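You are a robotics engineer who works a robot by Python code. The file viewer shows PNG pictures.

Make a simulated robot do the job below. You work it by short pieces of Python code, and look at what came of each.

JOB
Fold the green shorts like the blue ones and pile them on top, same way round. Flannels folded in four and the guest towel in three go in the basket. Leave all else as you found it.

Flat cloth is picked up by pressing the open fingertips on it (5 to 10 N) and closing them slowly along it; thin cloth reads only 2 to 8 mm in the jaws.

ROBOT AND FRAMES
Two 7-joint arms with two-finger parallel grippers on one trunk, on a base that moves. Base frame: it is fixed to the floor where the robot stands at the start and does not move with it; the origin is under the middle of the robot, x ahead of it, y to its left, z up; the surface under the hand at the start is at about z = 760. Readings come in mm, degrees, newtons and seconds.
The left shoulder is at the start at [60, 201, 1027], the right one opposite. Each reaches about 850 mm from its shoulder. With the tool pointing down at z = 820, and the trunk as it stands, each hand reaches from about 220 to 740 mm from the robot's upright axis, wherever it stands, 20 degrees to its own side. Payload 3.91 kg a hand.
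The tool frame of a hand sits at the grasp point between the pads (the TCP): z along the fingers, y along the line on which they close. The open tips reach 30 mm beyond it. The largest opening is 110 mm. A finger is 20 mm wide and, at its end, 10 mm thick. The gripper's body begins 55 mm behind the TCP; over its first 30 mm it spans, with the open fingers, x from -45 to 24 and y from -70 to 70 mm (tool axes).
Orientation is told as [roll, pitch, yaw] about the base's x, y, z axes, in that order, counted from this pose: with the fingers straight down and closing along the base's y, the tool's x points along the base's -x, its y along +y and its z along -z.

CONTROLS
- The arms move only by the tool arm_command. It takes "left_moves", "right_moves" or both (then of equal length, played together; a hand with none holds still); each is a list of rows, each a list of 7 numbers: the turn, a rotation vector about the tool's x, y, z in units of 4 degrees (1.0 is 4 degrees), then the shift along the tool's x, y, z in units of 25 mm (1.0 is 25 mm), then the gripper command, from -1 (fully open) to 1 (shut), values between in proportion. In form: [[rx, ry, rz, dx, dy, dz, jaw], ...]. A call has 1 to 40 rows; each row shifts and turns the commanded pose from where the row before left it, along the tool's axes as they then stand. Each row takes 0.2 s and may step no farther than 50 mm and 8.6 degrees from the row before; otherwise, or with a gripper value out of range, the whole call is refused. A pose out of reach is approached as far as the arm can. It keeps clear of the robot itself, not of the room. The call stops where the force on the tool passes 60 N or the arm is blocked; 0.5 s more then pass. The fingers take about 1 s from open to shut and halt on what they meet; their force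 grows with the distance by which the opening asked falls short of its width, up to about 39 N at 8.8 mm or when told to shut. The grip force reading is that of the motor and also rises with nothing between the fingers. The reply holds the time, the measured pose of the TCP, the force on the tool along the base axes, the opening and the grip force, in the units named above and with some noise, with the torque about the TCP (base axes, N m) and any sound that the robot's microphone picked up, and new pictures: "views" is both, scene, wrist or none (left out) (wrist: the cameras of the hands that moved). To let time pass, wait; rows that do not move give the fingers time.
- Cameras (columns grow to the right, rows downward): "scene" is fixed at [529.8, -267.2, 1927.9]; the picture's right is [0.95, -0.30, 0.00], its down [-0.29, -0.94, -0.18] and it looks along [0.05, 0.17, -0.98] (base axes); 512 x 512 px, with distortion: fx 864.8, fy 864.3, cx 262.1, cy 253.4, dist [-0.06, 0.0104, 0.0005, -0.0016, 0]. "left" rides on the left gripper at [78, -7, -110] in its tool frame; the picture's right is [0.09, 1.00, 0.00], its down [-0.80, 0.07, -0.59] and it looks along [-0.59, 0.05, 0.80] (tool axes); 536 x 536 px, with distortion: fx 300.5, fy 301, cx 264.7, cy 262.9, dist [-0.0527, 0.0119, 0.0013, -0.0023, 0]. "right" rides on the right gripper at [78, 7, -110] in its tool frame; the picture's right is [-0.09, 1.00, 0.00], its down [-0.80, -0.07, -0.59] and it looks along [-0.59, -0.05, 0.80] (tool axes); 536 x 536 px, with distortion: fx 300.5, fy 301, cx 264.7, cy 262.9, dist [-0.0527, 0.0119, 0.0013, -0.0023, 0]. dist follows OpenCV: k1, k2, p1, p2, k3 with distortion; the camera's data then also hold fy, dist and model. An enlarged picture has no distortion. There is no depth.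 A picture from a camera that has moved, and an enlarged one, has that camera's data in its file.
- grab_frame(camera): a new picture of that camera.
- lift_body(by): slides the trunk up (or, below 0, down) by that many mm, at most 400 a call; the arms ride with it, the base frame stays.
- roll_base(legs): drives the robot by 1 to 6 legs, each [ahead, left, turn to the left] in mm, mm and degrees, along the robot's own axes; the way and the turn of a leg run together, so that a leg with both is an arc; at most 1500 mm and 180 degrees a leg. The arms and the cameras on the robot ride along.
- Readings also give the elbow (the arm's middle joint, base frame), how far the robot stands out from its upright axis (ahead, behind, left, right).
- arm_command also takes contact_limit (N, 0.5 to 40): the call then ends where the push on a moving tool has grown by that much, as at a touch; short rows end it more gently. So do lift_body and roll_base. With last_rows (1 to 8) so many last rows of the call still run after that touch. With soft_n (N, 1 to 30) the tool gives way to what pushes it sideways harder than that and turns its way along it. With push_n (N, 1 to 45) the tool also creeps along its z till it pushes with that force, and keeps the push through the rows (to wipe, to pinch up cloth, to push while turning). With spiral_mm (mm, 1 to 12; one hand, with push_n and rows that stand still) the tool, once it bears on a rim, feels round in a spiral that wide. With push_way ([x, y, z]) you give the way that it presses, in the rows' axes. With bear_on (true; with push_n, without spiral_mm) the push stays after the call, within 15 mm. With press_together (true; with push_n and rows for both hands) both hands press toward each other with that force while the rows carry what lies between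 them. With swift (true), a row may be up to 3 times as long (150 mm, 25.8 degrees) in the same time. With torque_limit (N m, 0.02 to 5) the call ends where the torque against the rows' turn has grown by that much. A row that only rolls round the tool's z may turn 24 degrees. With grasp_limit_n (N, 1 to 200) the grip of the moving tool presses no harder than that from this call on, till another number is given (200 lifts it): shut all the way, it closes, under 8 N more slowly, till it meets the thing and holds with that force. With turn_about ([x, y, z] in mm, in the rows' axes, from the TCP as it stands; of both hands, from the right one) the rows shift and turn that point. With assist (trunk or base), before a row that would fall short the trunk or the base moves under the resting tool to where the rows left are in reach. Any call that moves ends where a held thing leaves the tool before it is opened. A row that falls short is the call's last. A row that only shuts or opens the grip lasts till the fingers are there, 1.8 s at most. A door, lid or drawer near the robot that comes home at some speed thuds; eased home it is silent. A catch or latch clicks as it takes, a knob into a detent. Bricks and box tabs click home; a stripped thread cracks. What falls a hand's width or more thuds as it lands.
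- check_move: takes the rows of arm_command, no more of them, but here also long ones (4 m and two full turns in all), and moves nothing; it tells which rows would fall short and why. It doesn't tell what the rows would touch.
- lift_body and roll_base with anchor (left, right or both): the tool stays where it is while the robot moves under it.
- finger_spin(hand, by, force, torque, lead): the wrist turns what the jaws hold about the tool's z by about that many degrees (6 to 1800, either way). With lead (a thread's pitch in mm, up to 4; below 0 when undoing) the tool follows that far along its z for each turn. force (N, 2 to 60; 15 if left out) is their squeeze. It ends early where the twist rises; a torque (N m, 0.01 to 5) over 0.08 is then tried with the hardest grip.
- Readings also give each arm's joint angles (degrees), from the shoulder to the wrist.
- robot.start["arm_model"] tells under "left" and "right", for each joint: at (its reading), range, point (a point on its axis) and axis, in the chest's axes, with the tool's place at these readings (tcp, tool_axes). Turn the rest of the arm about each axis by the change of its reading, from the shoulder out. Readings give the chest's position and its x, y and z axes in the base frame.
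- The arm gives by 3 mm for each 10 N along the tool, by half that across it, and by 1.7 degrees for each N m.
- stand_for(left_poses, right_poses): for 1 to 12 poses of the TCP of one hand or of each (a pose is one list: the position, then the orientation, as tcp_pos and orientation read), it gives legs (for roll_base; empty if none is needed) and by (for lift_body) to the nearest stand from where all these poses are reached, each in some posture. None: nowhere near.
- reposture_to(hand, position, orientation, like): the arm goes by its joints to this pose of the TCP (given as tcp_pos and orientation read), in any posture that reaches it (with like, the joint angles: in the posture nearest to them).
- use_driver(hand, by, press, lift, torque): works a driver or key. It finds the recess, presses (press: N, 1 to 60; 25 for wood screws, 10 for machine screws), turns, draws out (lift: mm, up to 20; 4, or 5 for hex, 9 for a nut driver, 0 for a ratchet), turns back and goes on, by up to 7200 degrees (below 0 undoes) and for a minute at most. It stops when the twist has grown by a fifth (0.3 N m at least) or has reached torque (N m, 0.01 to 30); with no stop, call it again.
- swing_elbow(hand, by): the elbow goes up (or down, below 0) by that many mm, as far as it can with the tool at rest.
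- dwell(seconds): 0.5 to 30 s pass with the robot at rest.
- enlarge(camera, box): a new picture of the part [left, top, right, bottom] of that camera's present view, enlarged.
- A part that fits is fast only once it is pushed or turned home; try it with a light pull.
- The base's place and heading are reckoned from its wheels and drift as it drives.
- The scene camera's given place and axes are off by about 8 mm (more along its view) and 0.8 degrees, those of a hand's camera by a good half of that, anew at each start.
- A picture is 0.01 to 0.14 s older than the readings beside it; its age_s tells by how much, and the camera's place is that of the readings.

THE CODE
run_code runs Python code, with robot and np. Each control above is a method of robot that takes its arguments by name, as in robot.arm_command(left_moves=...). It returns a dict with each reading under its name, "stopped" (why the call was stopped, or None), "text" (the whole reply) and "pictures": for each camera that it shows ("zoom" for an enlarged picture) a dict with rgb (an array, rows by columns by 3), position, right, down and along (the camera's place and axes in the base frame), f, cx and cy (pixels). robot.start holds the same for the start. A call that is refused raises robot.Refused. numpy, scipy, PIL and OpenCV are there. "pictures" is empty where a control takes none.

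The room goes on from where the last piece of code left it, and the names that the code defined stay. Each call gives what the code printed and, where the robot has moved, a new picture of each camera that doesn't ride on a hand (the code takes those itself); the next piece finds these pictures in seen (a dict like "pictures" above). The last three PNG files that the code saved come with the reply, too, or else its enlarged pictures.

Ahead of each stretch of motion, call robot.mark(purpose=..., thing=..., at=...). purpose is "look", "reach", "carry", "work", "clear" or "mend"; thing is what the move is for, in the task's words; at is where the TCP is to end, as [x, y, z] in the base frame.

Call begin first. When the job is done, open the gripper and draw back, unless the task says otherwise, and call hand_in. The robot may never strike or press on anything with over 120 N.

Request:
begin()

```text
The code runs in /workdir/runs/start0.
time_s: 0.0
left_tcp_pos: [488.4, 154.0, 923.9]
left_orientation: [0.0, 0.0, -0.2]
left_force: [0.0, 0.0, 0.0]
left_moment: [0.0, 0.0, 0.0]
left_opening: 110.0
left_grasp_force: 0.1
left_joint angles: [-11.5, 35.1, -1.6, 94.8, -22.9, 55.9, 23.9]
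left_elbow: [250.0, 260.0, 1301.0]
right_tcp_pos: [361.3, -260.3, 927.7]
right_orientation: [0.1, -0.1, 0.1]
right_force: [0.0, 0.0, 0.0]
right_moment: [0.0, 0.0, 0.0]
right_opening: 110.0
right_grasp_force: 0.0
right_joint angles: [0.4, 12.4, -3.9, 120.9, -26.1, 48.1, 13.5]
right_elbow: [133.0, -315.0, 1337.0]
trunk travel left (down, up): [-471.0, 119.0]
robot x, y, heading: [-3.6, -1.4, -0.0]
stands out: [540.0, 290.0, 320.0, 380.0]
chest position: [1.8, -0.3, 1031.2]
chest axes: [[1.0, 0.0, -0.0018], [0.0, 1.0, 0.0003], [0.0018, -0.0003, 1.0]]
at 0 s; pictures: scene
```

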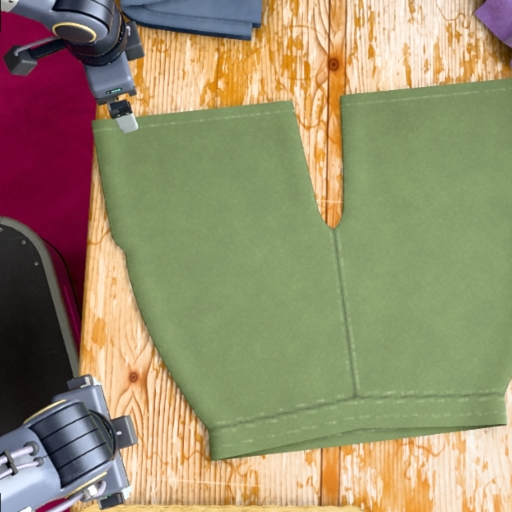

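```python
from PIL import Image
import cv2, json
print(robot.start.keys())
print(robot.start['text'])
print(robot.start['arm_model'])
def save(p,name,s=2):
    im=Image.fromarray(p['rgb']); im=im.resize((int(im.width*s),int(im.height*s)),Image.LANCZOS); im.save(name)
P={}
for c in ['scene','left','right']:
    r=robot.grab_frame(camera=c)
    p=r['pictures'][c]; P[c+'0']=p
    print(c,{k:v for k,v in p.items() if k!='rgb'})
    save(p,c+'0.png')
```

```text
dict_keys(['stopped', 'text', 'time_s', 'left_tcp_pos', 'left_orientation', 'left_force', 'left_moment', 'left_opening', 'left_grasp_force', 'left_joint angles', 'left_elbow', 'right_tcp_pos', 'right_orientation', 'right_force', 'right_moment', 'right_opening', 'right_grasp_force', 'right_joint angles', 'right_elbow', 'trunk travel left (down, up)', 'robot x, y, heading', 'stands out', 'chest position', 'chest axes', 'pictures', 'arm_model'])
time_s: 0.0
left_tcp_pos: [488.4, 154.0, 923.9]
left_orientation: [0.0, 0.0, -0.2]
left_force: [0.0, 0.0, 0.0]
left_moment: [0.0, 0.0, 0.0]
left_opening: 110.0
left_grasp_force: 0.1
left_joint angles: [-11.5, 35.1, -1.6, 94.8, -22.9, 55.9, 23.9]
left_elbow: [250.0, 260.0, 1301.0]
right_tcp_pos: [361.3, -260.3, 927.7]
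right_orientation: [0.1, -0.1, 0.1]
right_force: [0.0, 0.0, 0.0]
right_moment: [0.0, 0.0, 0.0]
right_opening: 110.0
right_grasp_force: 0.0
right_joint angles: [0.4, 12.4, -3.9, 120.9, -26.1, 48.1, 13.5]
right_elbow: [133.0, -315.0, 1337.0]
trunk travel left (down, up): [-471.0, 119.0]
robot x, y, heading: [-3.6, -1.4, -0.0]
stands out: [540.0, 290.0, 320.0, 380.0]
chest position: [1.8, -0.3, 1031.2]
chest axes: [[1.0, 0.0, -0.0018], [0.0, 1.0, 0.0003], [0.0018, -0.0003, 1.0]]
{'left': {'at': [-11.54, 35.09, -1.65, 94.84, -22.86, 55.86, 23.89], 'range': [[-129.0, 129.0], [-84.0, 118.0], [-147.0, 147.0], [2.0, 152.0], [-164.0, 164.0], [-115.0, 115.0], [-172.0, 172.0]], 'point': [[58.5, 146.5, -154.9], [58.2, 201.7, -3.7], [115.2, 219.2, 78.3], [248.1, 260.1, 269.7], [323.7, 226.4, 214.0], [484.5, 154.7, 95.5], [484.7, 154.7, 25.5]], 'axis': [[-0.0017, 0.3432, 0.9393], [0.2006, 0.9203, -0.3359], [-0.5618, -0.1728, -0.809], [0.1774, 0.93, -0.3219], [-0.7578, 0.3378, 0.5583], [0.4074, 0.9132, 0.0005], [-0.0033, 0.0009, 1.0]], 'slides': [False, False, False, False, False, False, False], 'tcp': [485.2, 154.5, -109.5], 'tool_axes': [[-1.0, 0.0027, -0.0033], [0.0027, 1.0, -0.0009], [0.0033, -0.0009, -1.0]]}, 'right': {'at': [0.4, 12.42, -3.87, 120.91, -26.12, 48.06, 13.5], 'range': [[-129.0, 129.0], [-84.0, 118.0], [-147.0, 147.0], [2.0, 152.0], [-164.0, 164.0], [-115.0, 115.0], [-172.0, 172.0]], 'point': [[58.5, -146.0, -154.8], [58.2, -201.1, -3.6], [79.8, -235.2, 89.4], [130.3, -314.7, 306.5], [202.8, -297.2, 240.1], [356.9, -259.9, 99.1], [357.3, -259.8, 29.1]], 'axis': [[0.0017, 0.3426, -0.9395], [0.0065, 0.9394, 0.3426], [0.2134, -0.3361, 0.9174], [0.0723, 0.9418, 0.3282], [0.7264, 0.1758, -0.6645], [-0.2359, 0.9718, -0.0009], [0.0053, 0.0004, -1.0]], 'slides': [False, False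, False, False, False, False, False], 'tcp': [358.0, -259.8, -105.9], 'tool_axes': [[-1.0, -0.0025, -0.0053], [-0.0025, 1.0, 0.0004], [0.0053, 0.0004, -1.0]]}}
scene {'position': array([ 529.8, -267.2, 1927.9]), 'right': array([ 0.9542, -0.2993,  0.    ]), 'down': array([-0.2947, -0.9394, -0.1751]), 'along': array([ 0.0524,  0.1671, -0.9846]), 'f': 864.8, 'cx': 262.1, 'cy': 253.4, 'fy': 864.3, 'dist': array([-0.06  ,  0.0104,  0.0005, -0.0016,  0.    ]), 'model': 'radial', 'age_s': 0.101}
left {'position': array([ 409.7,  148.5, 1033.6]), 'right': array([-0.0841,  0.9965, -0.0014]), 'down': array([0.8004, 0.0683, 0.5956]), 'along': array([ 0.5936,  0.049 , -0.8034]), 'f': 300.5, 'cx': 264.7, 'cy': 262.9, 'fy': 301.0, 'dist': array([-0.0527,  0.0119,  0.0013, -0.0023,  0.    ]), 'model': 'radial', 'age_s': 0.103}
right {'position': array([ 282.4, -253.4, 1037.7]), 'right': array([8.680e-02, 9.962e-01, 5.000e-04]), 'down': array([ 0.7989, -0.0699,  0.5975]), 'along': array([ 0.5953, -0.0515, -0.8019]), 'f': 300.5, 'cx': 264.7, 'cy': 262.9, 'fy': 301.0, 'dist': array([-0.0527,  0.0119,  0.0013, -0.0023,  0.    ]), 'model': 'radial', 'age_s': 0.124}
at 0 s; pictures: scene0.png, left0.png, right0.png
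```

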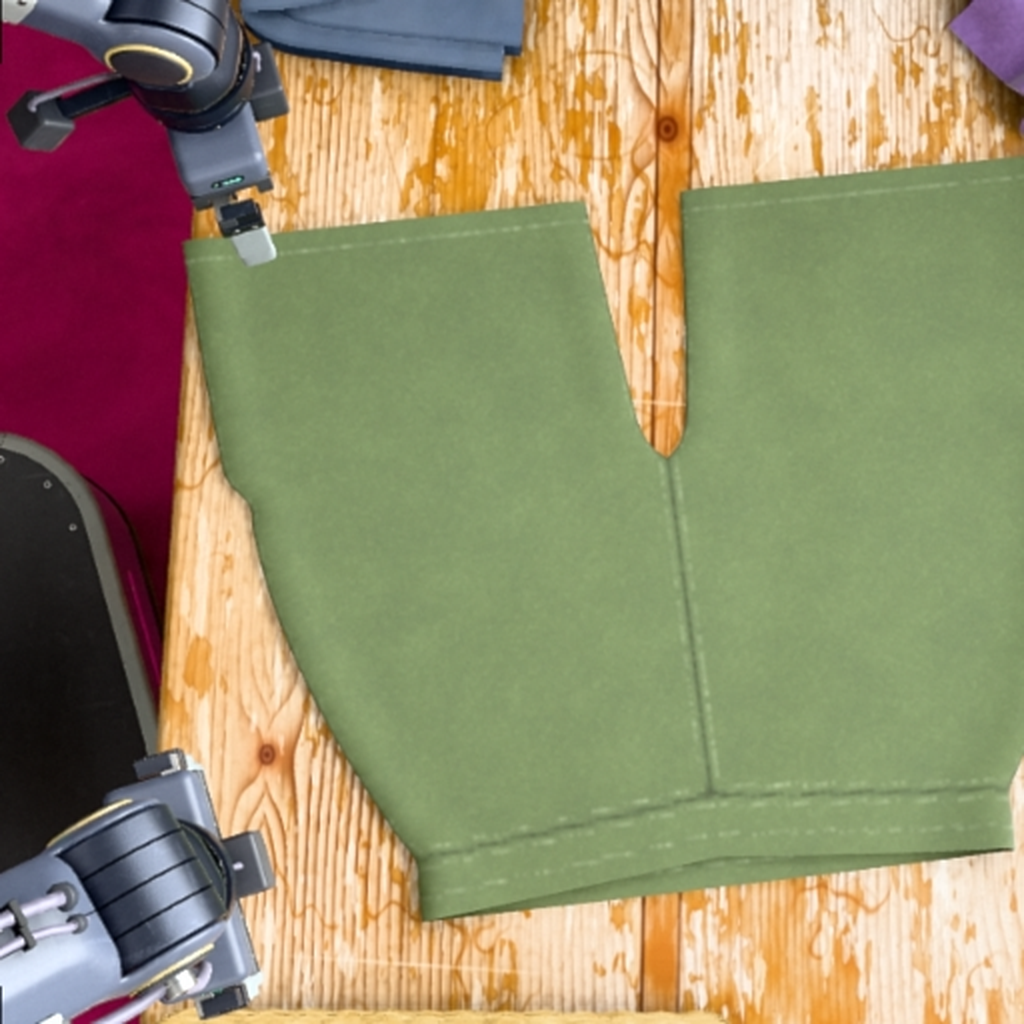

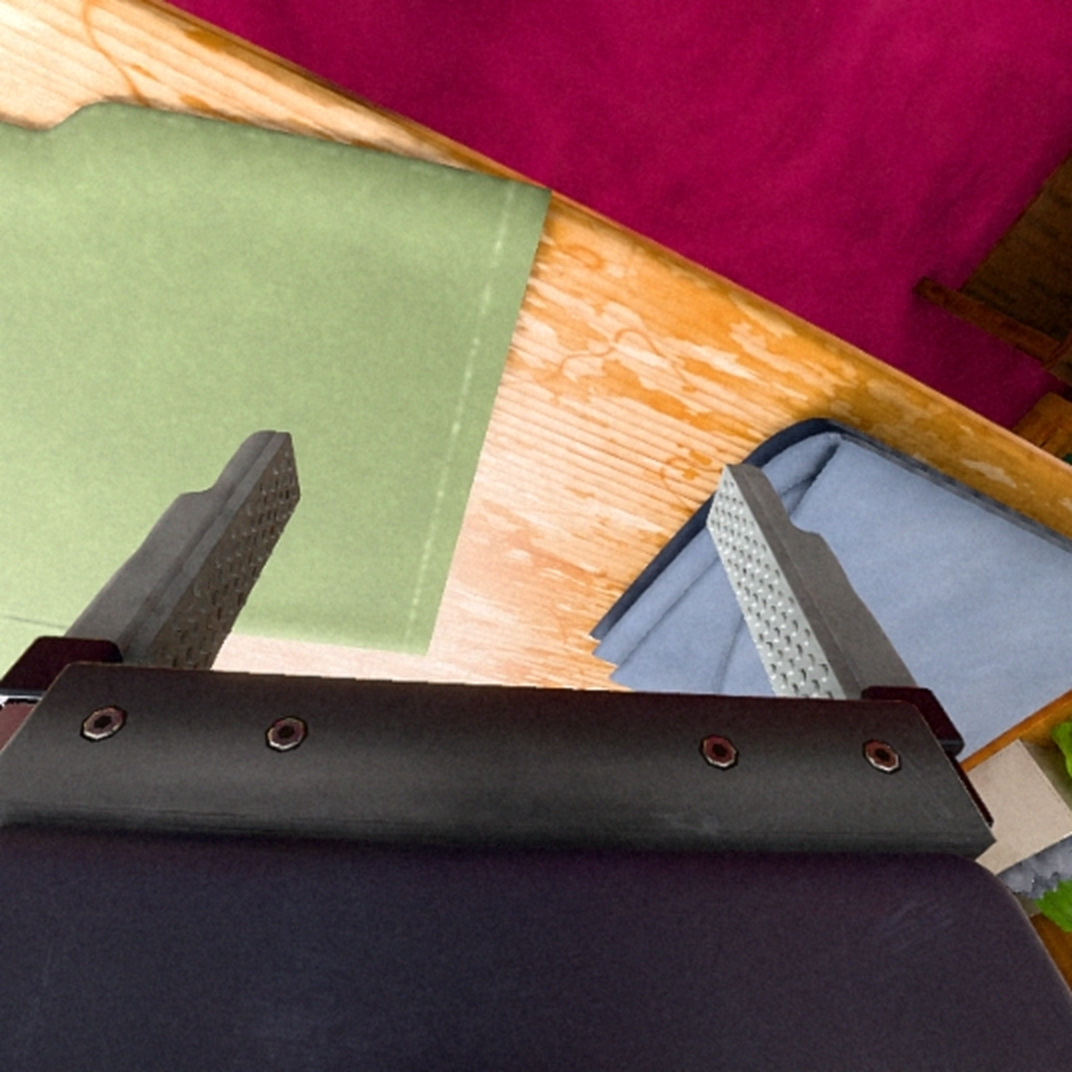

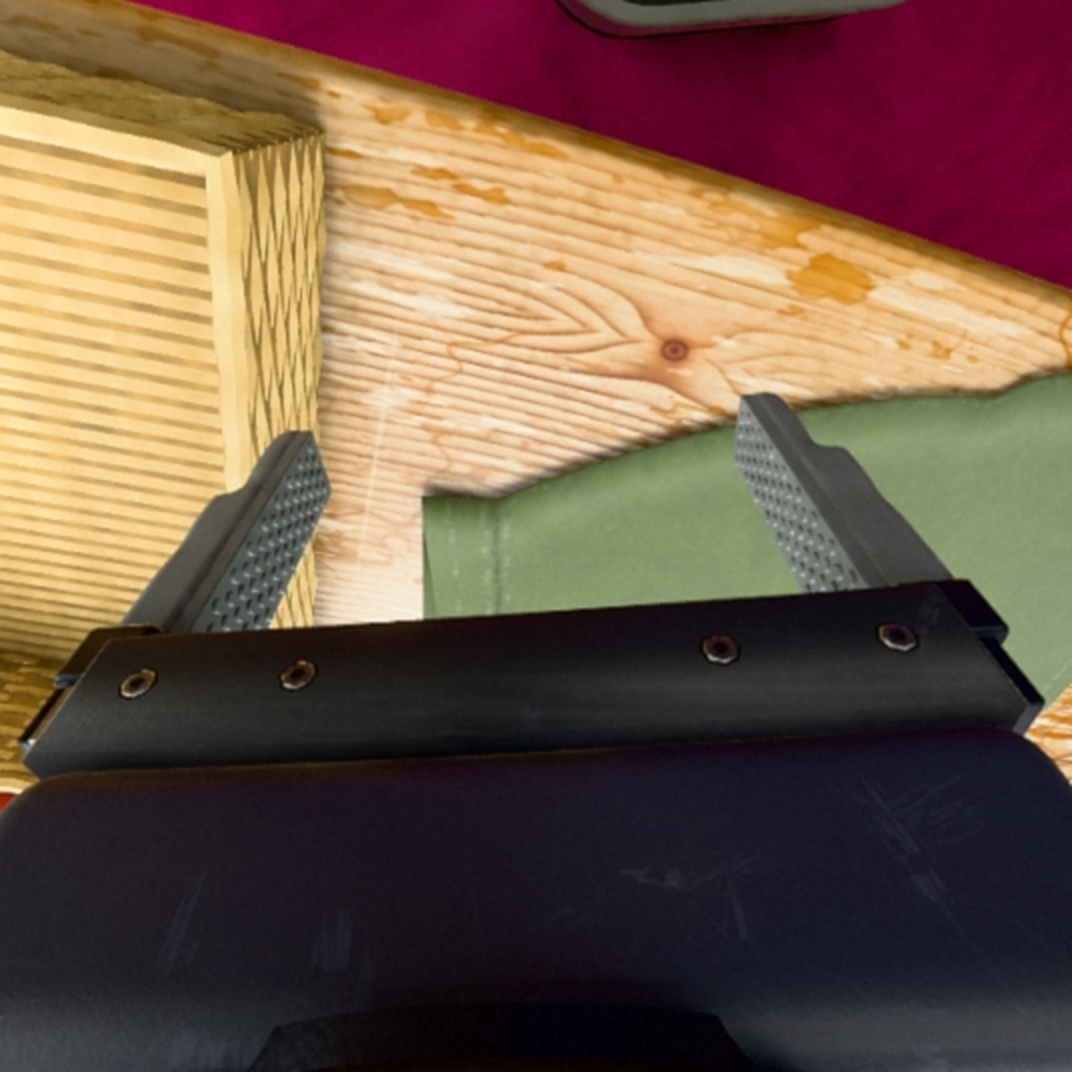

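```python
from scipy.spatial.transform import Rotation as Rot
def Kd(p):
    K=np.array([[p['f'],0,p['cx']],[0,p.get('fy',p['f']),p['cy']],[0,0,1.]])
    d=np.array(p.get('dist',np.zeros(5)),float)
    return K,d
def camR(p):
    R=np.array([p['right'],p['down'],p['along']],float)
    u,s,vt=np.linalg.svd(R); return u@vt
def proj(p,X):
    X=np.atleast_2d(np.array(X,float)); K,d=Kd(p)
    c=(X-p['position'])@camR(p).T
    z=np.where(c[:,2]>1e-6,c[:,2],np.nan)
    x=c[:,0]/z;y=c[:,1]/z;r2=x*x+y*y
    f=1+d[0]*r2+d[1]*r2*r2+d[4]*r2**3
    xd=x*f+2*d[2]*x*y+d[3]*(r2+2*x*x); yd=y*f+d[2]*(r2+2*y*y)+2*d[3]*x*y
    out=np.stack([K[0,0]*xd+K[0,2],K[1,1]*yd+K[1,2]],1)
    out[r2>3]=np.nan
    return out
def ray(p,uv):
    K,d=Kd(p); uv=np.atleast_2d(np.array(uv,float))
    n=cv2.undistortPointsIter(uv.reshape(-1,1,2),K,d,None,None,(cv2.TERM_CRITERIA_COUNT|cv2.TERM_CRITERIA_EPS,50,1e-9)).reshape(-1,2)
    v=np.c_[n,np.ones(len(n))]@camR(p); return v/np.linalg.norm(v,axis=1)[:,None]
def unproj(p,uv,z=760,s=1):
    uv=(np.array(uv,float)+0.5)/s-0.5
    v=ray(p,uv); t=(z-p['position'][2])/v[:,2]
    return p['position']+v*t[:,None]
def ortho(p,x0,x1,y0,y1,z=760,res=1.0,grid=100):
    # picture: up = +x, left = +y
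    xs=np.arange(x1,x0,-res); ys=np.arange(y1,y0,-res)
    Y,X=np.meshgrid(ys,xs)
    uv=proj(p,np.c_[X.ravel(),Y.ravel(),np.full(X.size,z)])
    uv=np.nan_to_num(uv,nan=-10).astype(np.float32)
    im=cv2.remap(p['rgb'],uv[:,0].reshape(X.shape),uv[:,1].reshape(X.shape),cv2.INTER_CUBIC)
    if grid: im=gridit(im,x0,x1,y0,y1,res,grid)
    return im
def gridit(im,x0,x1,y0,y1,res,grid):
    im=im.copy(); ov=im.copy()
    for x in np.arange(np.ceil(x0/grid)*grid,x1+1,grid):
        r=int(round((x1-x)/res)); cv2.line(ov,(0,r),(im.shape[1],r),(0,255,255),1)
    for y in np.arange(np.ceil(y0/grid)*grid,y1+1,grid):
        c=int(round((y1-y)/res)); cv2.line(ov,(c,0),(c,im.shape[0]),(0,255,255),1)
    im=cv2.addWeighted(im,0.65,ov,0.35,0)
    for x in np.arange(np.ceil(x0/grid)*grid,x1+1,grid):
        r=int(round((x1-x)/res)); cv2.putText(im,str(int(x)),(2,r-2),0,0.4,(0,255,255),1)
    for y in np.arange(np.ceil(y0/grid)*grid,y1+1,grid):
        c=int(round((y1-y)/res)); cv2.putText(im,str(int(y)),(c+2,12),0,0.4,(0,255,255),1)
    return im
for c in ['scene','left','right']:
    Image.fromarray(ortho(P[c+'0'],100,1100,-800,700,res=1.3)).save('o_'+c+'.png')
print(unproj(P['scene0'],[[185,241],[586,202],[682,192],[668,458],[424,920],[1013,849],[165,650],[192,215],[501,79],[522,55]],s=2))
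print(unproj(P['left0'],[[551,190],[429,654],[591,636]],s=2))
print(unproj(P['right0'],[[423,496],[675,349]],s=2),unproj(P['scene0'],[[267,754]],s=2))
```

```text
[[ 420.07224159  185.64084454  760.        ]
 [ 699.44792108  128.08860869  760.        ]
 [ 766.95404668  114.91261877  760.        ]
 [ 696.64569863  -65.61031925  760.        ]
 [ 445.82618229 -313.20509848  760.        ]
 [ 833.84429725 -387.76896464  760.        ]
 [ 330.15926173  -89.80677524  760.        ]
 [ 429.91565884  202.80959812  760.        ]
 [ 669.65202229  235.30185961  760.        ]
 [ 689.66156006  248.51785333  760.        ]]
[[442.04529002 159.62785687 760.        ]
 [724.28629806 106.42446742 760.        ]
 [697.64350519 212.73302477 760.        ]]
[[ 462.45588828 -328.58015456  760.        ]
 [ 389.78523675 -193.16372142  760.        ]] [[ 376.98297184 -177.62166334  760.        ]]
at 0 s; pictures: o_scene.png, o_left.png, o_right.png
```

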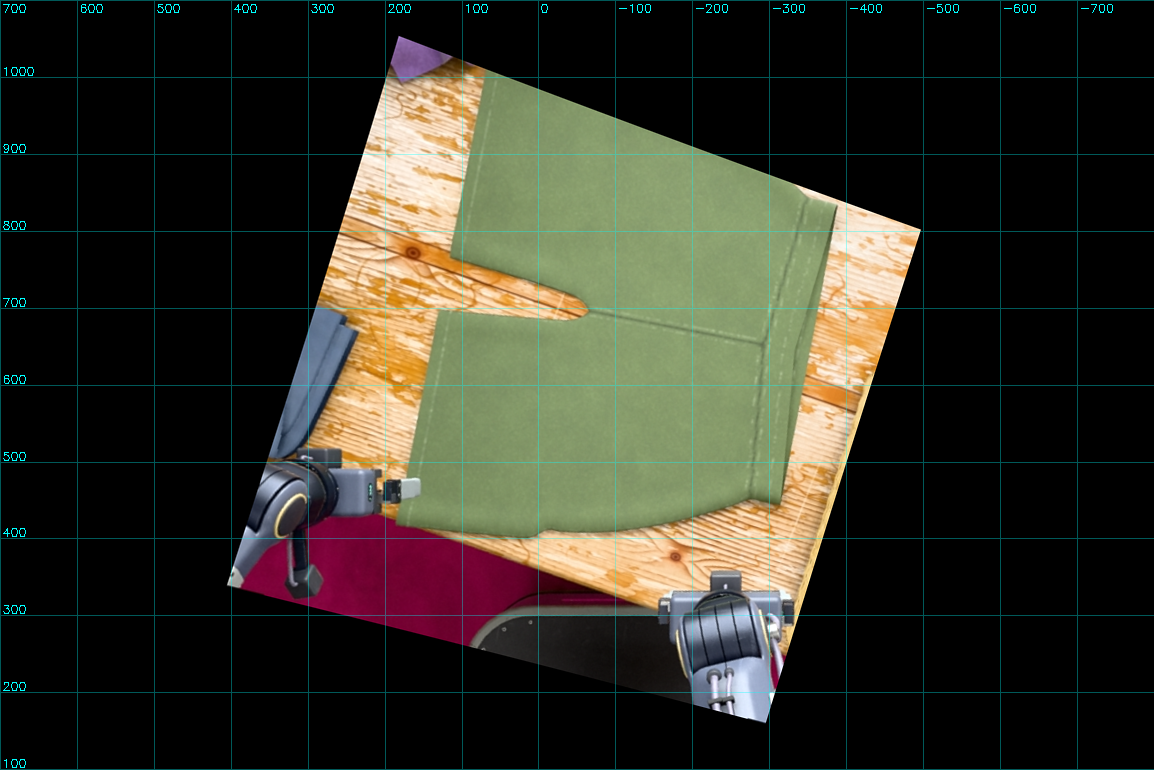

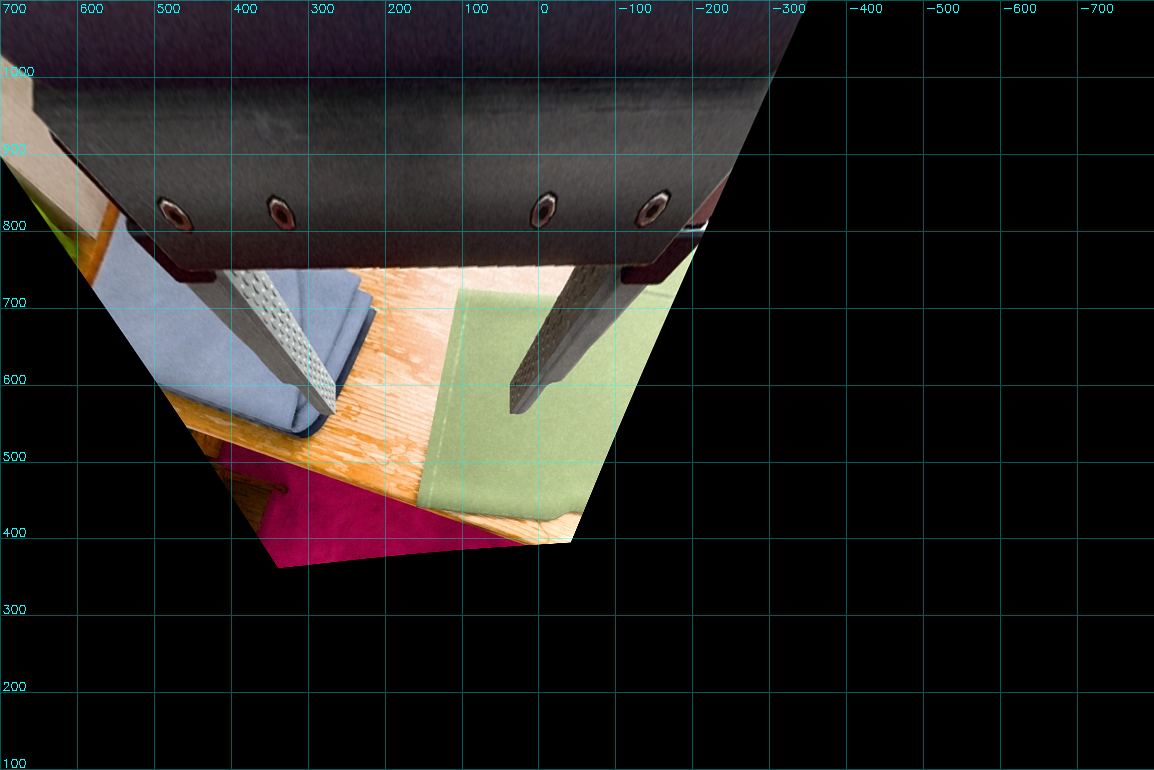

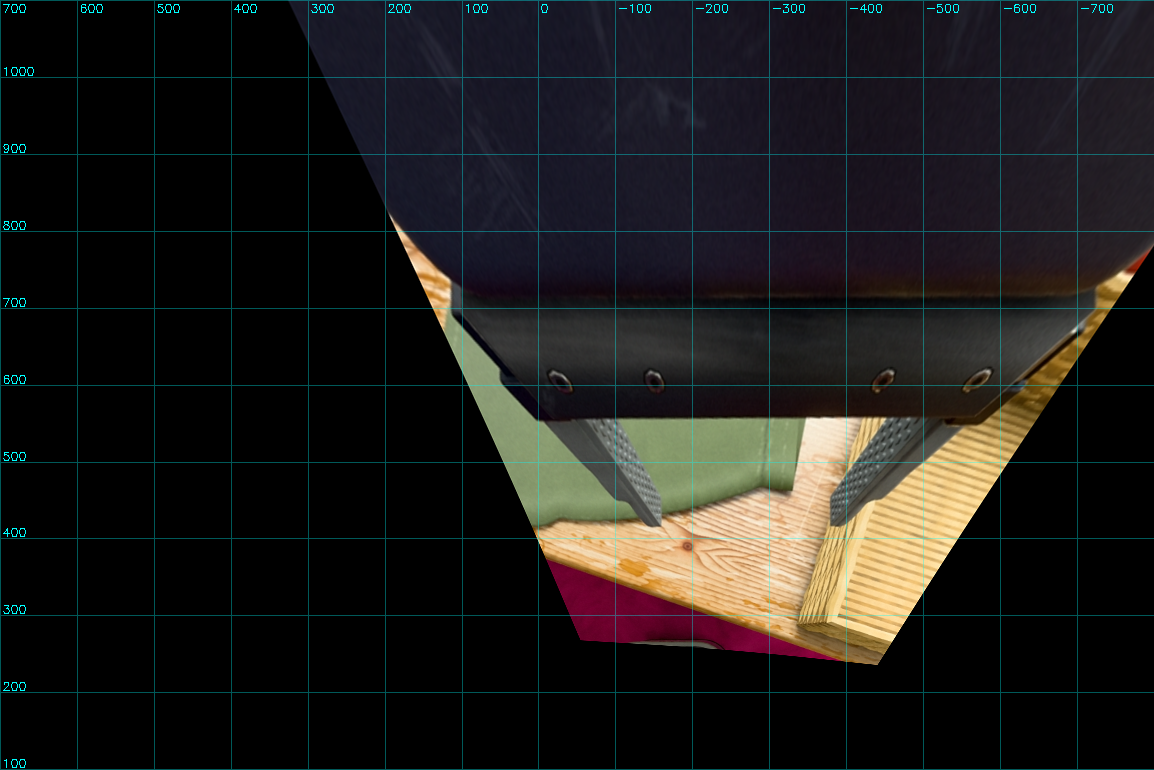

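```python
from scipy.spatial.transform import Slerp
from scipy.interpolate import PchipInterpolator
R0=np.diag([-1.,1,-1])
def Rm(o): return Rot.from_euler('xyz',o,degrees=True).as_matrix()@R0
def Ro(R): return Rot.from_matrix(R@R0.T).as_euler('xyz',degrees=True)
S={'r':robot.start}
JAW={'left':-1.,'right':-1.}
def upd(r):
    if 'left_tcp_pos' in r: S['r']=r
    return r
def pose(h): return np.array(S['r'][h+'_tcp_pos'],float),Rm(S['r'][h+'_orientation'])
def jw(mm): return float(np.clip(1-2*mm/110.,-1,1))
def rows_from(h,poses,start=None):
    p,R=start if start is not None else pose(h); rows=[]
    for q,Q,j in poses:
        rv=Rot.from_matrix(R.T@Q).as_rotvec(degrees=True)/4; d=R.T@(np.array(q)-p)/25
        rows.append([*map(float,rv),*map(float,d),float(j)]); p,R=np.array(q,float),Q
    return rows
def path(h,wps,n=None,v=40,w=7.5,ease=True,start=None,j0=None):
    # wps: list of (pos, orientation|matrix|None, jaw|None); smooth path through them
    p,R=start if start is not None else pose(h); j=JAW[h] if j0 is None else j0
    Ps=[p];Rs=[R];Js=[j]
    for q,o,jj in wps:
        Ps.append(np.array(q,float)); Rs.append(Rs[-1] if o is None else (o if np.ndim(o)==2 else Rm(o))); Js.append(Js[-1] if jj is None else jj)
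    c=[max(np.linalg.norm(Ps[i+1]-Ps[i])/v,np.degrees(Rot.from_matrix(Rs[i].T@Rs[i+1]).magnitude())/w,1e-2) for i in range(len(Ps)-1)]
    t=np.r_[0,np.cumsum(c)]
    f=PchipInterpolator(t,np.array(Ps)) if len(Ps)>2 else (lambda s:Ps[0]+(Ps[1]-Ps[0])*s/t[-1])
    sl=Slerp(t,Rot.from_matrix(np.array(Rs)))
    def mk(n):
        u=np.arange(1,n+1)/n
        if ease and n>3:
            a=min(0.25,2/n); uu=np.linspace(0,1,401); sp=np.minimum(1,np.minimum(uu,1-uu)/a+0.15); cs=np.r_[0,np.cumsum((sp[1:]+sp[:-1])/2)]; u=np.interp(u,uu,cs/cs[-1])
        s=np.clip(u*t[-1],0,t[-1])
        return [(f(x),sl(x).as_matrix(),float(np.interp(x,t,Js))) for x in s]
    if n is not None: return mk(n)
    n=max(1,int(np.ceil(t[-1])))
    while True:
        ps=mk(n); rw=np.array(rows_from(h,ps,(p,R)))
        if np.linalg.norm(rw[:,3:6],axis=1).max()*25<=min(49,v*1.2) and np.linalg.norm(rw[:,:3],axis=1).max()*4<=8.5: return ps
        n+=1
def plan(L=None,R=None,**k):
    n=max(len(path(h,w,**k)) for h,w in (('left',L),('right',R)) if w)
    return {h:path(h,w,n=n,**k) for h,w in (('left',L),('right',R)) if w}
def show(r):
    print('t',r.get('time_s'),'stopped:',r.get('stopped'))
    for h in('left','right'):
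        print(' ',h,r[h+'_tcp_pos'],r[h+'_orientation'],'F',r[h+'_force'],'open',r[h+'_opening'],'gf',r[h+'_grasp_force'],'J',r[h+'_joint angles'],'el',r[h+'_elbow'])
    print('  base',r['robot x, y, heading'],'trunk',r['trunk travel left (down, up)'],'out',r['stands out'])
    ks=set(k+':' for k in r.keys())
    for l in r['text'].split('\n'):
        if l.split(':')[0]+':' not in ks: print('  >',l)
def chk(pl):
    r=robot.check_move(**{h+'_moves':rows_from(h,ps) for h,ps in pl.items()}); print(r['text']); return r
def run(pl,quiet=False,**k):
    r=upd(robot.arm_command(**{h+'_moves':rows_from(h,ps) for h,ps in pl.items()},**k))
    for h,ps in pl.items(): JAW[h]=ps[-1][2]
    if not quiet: show(r)
    return r
def grab(c,name):
    p=robot.grab_frame(camera=c)['pictures'][c]; P[name]=p; return p
def saveup(p,name,s=2):
    im=Image.fromarray(p['rgb'][::-1,::-1]); im.resize((int(im.width*s),int(im.height*s)),Image.LANCZOS).save(name)
pl=plan(L=[([520,300,1200],[0,-14,-12],None)],R=[([430,-400,1200],[0,-14,-25],None)])
print(len(pl['left'])); chk(pl)
```

```text
8
every row is in reach
at 0 s; pictures: scene
```

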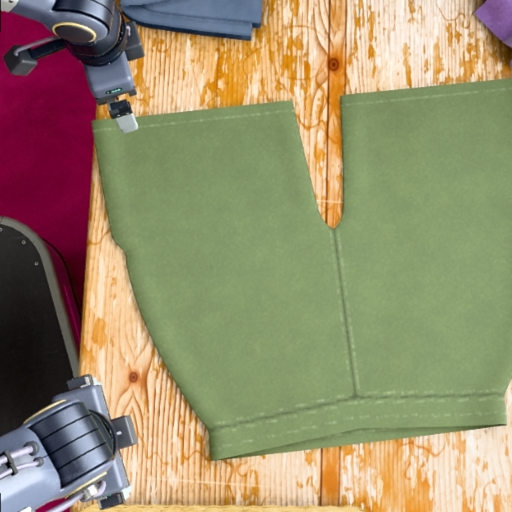

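```python
r=robot.enlarge(camera='left',box=[280,170,536,426]); P['zl0']=r['pictures']['zoom']; saveup(P['zl0'],'a.png',2)
print({k:(v if k!='rgb' else v.shape) for k,v in P['zl0'].items()})
r=robot.enlarge(camera='scene',box=[110,0,280,85]); P['zs0']=r['pictures']['zoom']; save(P['zs0'],'b.png',2)
r=robot.enlarge(camera='scene',box=[427,0,512,85]); P['zs1']=r['pictures']['zoom']; save(P['zs1'],'c.png',1)
```

```text
{'position': array([ 409.7,  148.5, 1033.6]), 'right': array([-0.0841,  0.9965, -0.0014]), 'down': array([0.8004, 0.0683, 0.5956]), 'along': array([ 0.5936,  0.049 , -0.8034]), 'f': 594.1, 'cx': -30.3, 'cy': 195.6, 'age_s': 0.103, 'rgb': (536, 536, 3)}
at 0 s; pictures: a.png, b.png, c.png
```

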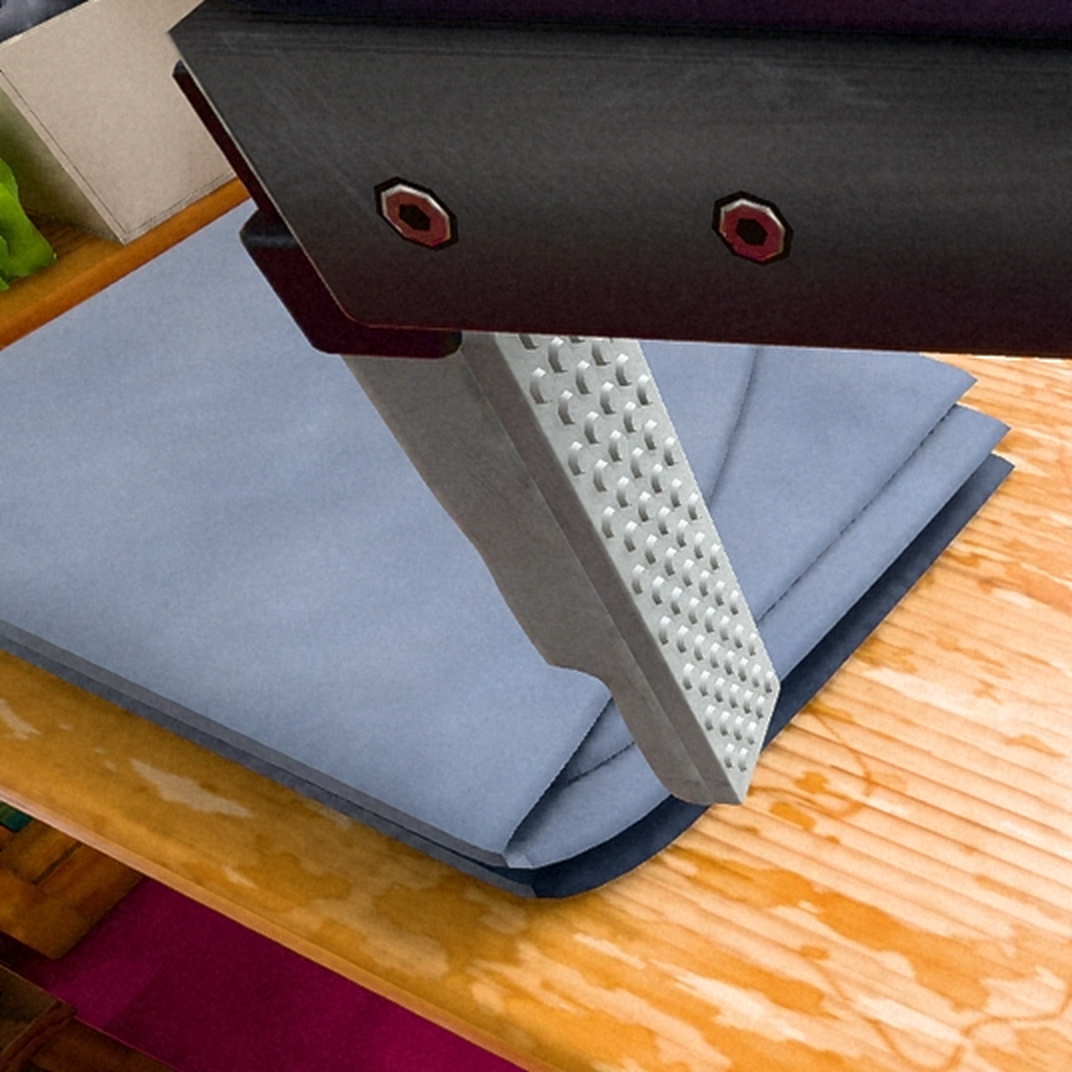

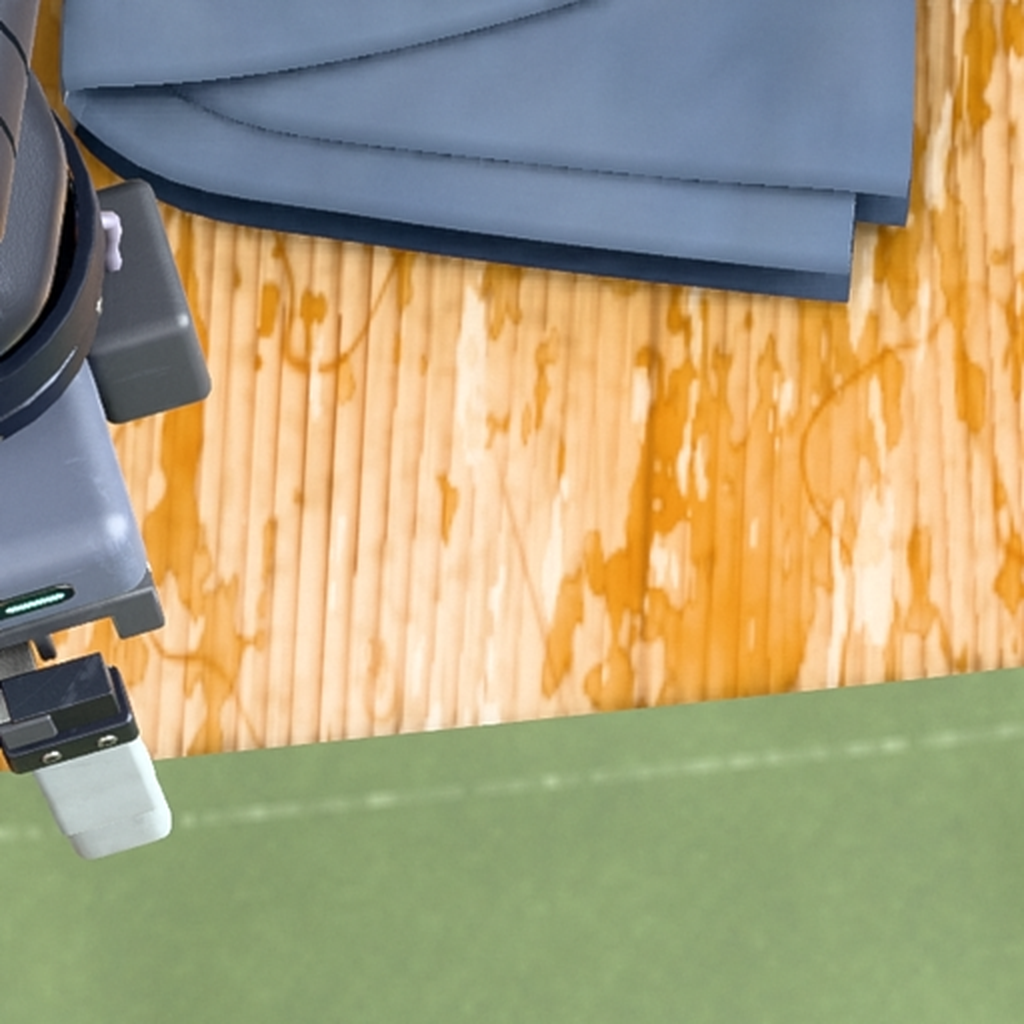

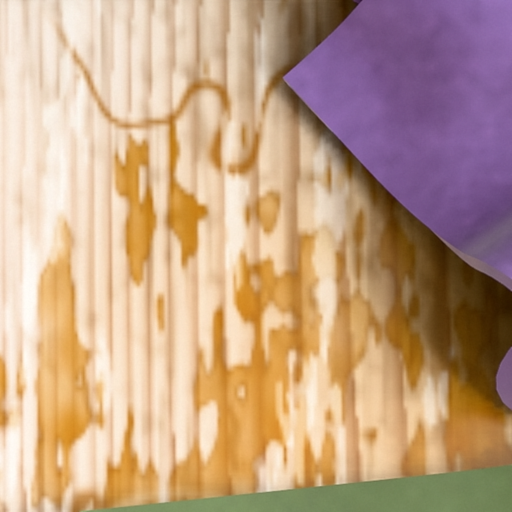

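```python
robot.mark(purpose='look',thing='blue shorts, flannels, guest towel and basket',at=[520,300,1200])
r=run(pl)
saveup(grab('left','left1'),'a.png'); saveup(grab('right','right1'),'b.png')
```

```text
t 2.8 stopped: None
  left [519.4, 300.6, 1199.2] [0.1, -13.8, -12.1] F [-0.3, -0.3, 0.4] open 110.0 gf 0.1 J [-2.7, 18.0, 0.9, 60.7, -17.8, 88.3, -12.6] el [164.0, 307.0, 1331.0]
  right [429.0, -399.4, 1199.2] [0.1, -14.1, -24.9] F [0.0, -0.2, -0.1] open 110.0 gf 0.0 J [1.9, 3.4, -5.7, 74.0, -23.0, 85.6, 13.4] el [80.0, -318.0, 1344.0]
  base [-3.6, -1.4, -0.0] trunk [-471.0, 119.0] out [550.0, 290.0, 380.0, 470.0]
at 3 s; pictures: scene, a.png, b.png
```

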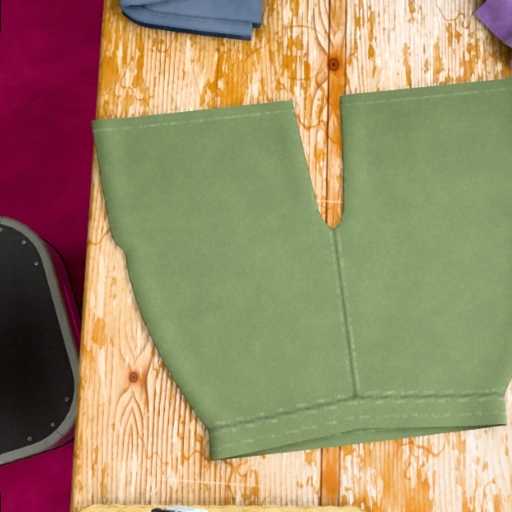

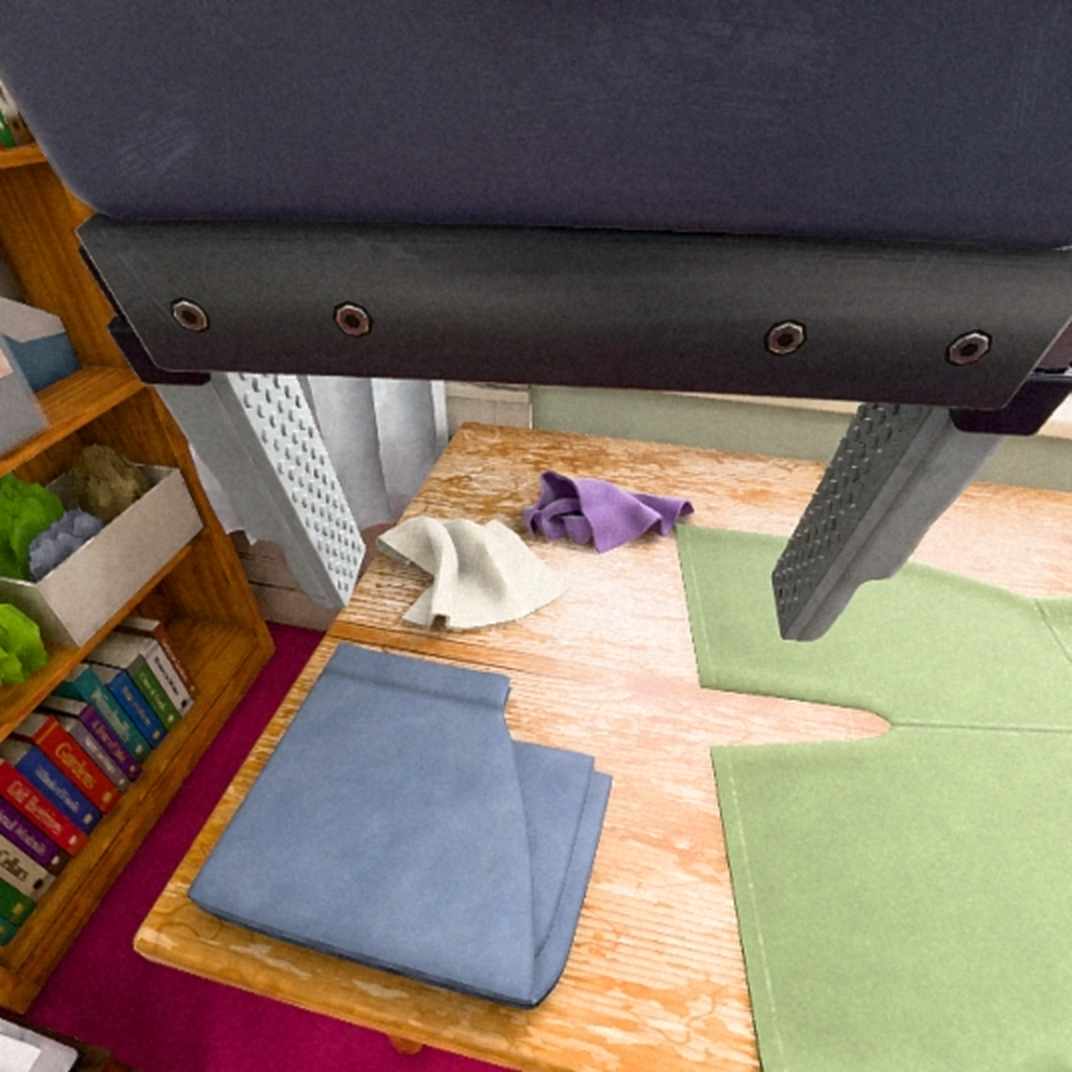

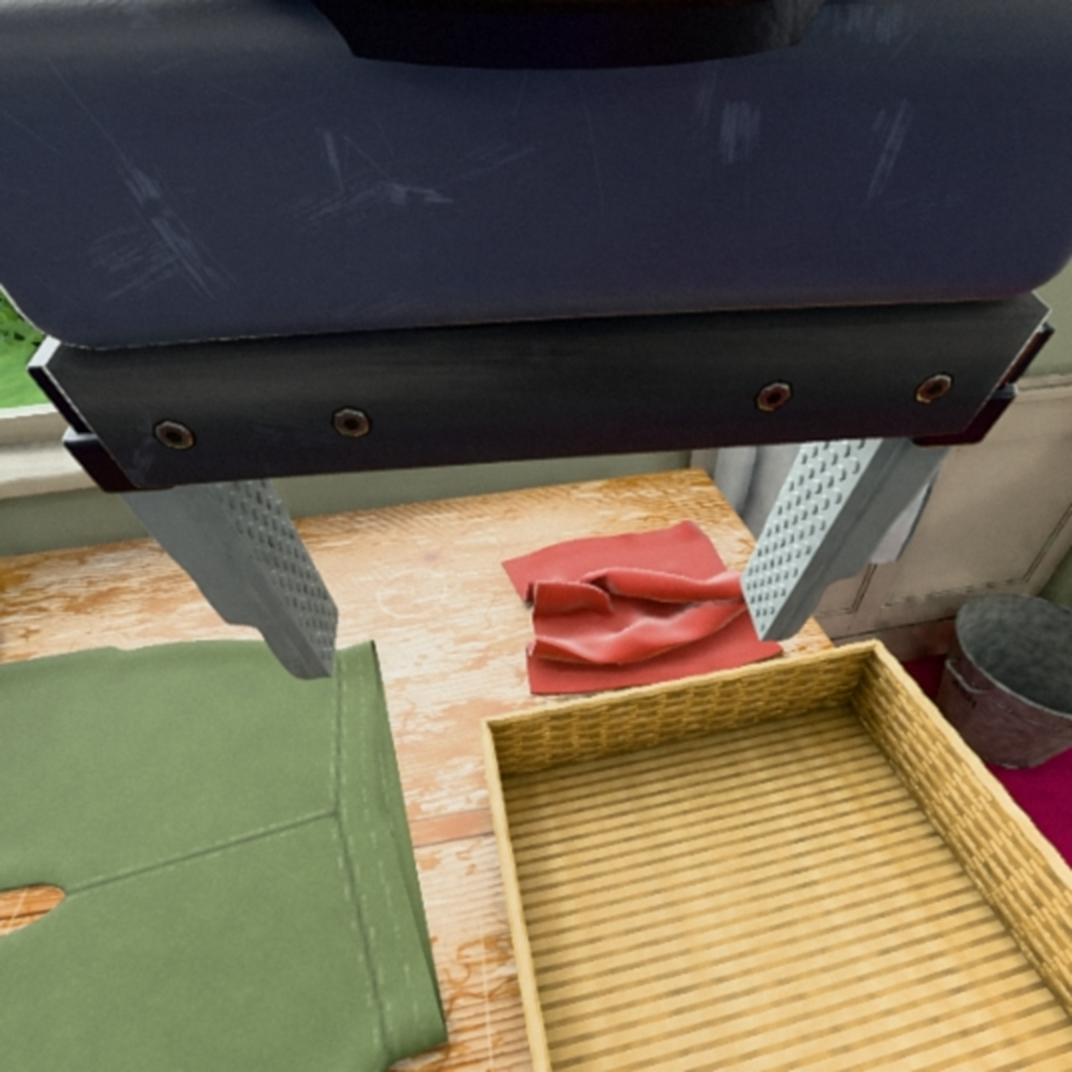

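```python
def zoomup(c,box,name,fn=None,s=2):
    # box in the upright 2x picture (1072 px)
    l,t,r_,b=box; bb=[536-r_/2,536-b/2,536-l/2,536-t/2]
    p=robot.enlarge(camera=c,box=[int(round(x)) for x in bb])['pictures']['zoom']; P[name]=p
    if fn: saveup(p,fn,s)
    return p
zoomup('left',[170,600,630,1060],'z_blue','a.png')
zoomup('left',[360,390,720,750],'z_fl','b.png')
zoomup('right',[480,450,800,770],'z_red','c.png')
```

```text
at 3 s; pictures: a.png, b.png, c.png
```

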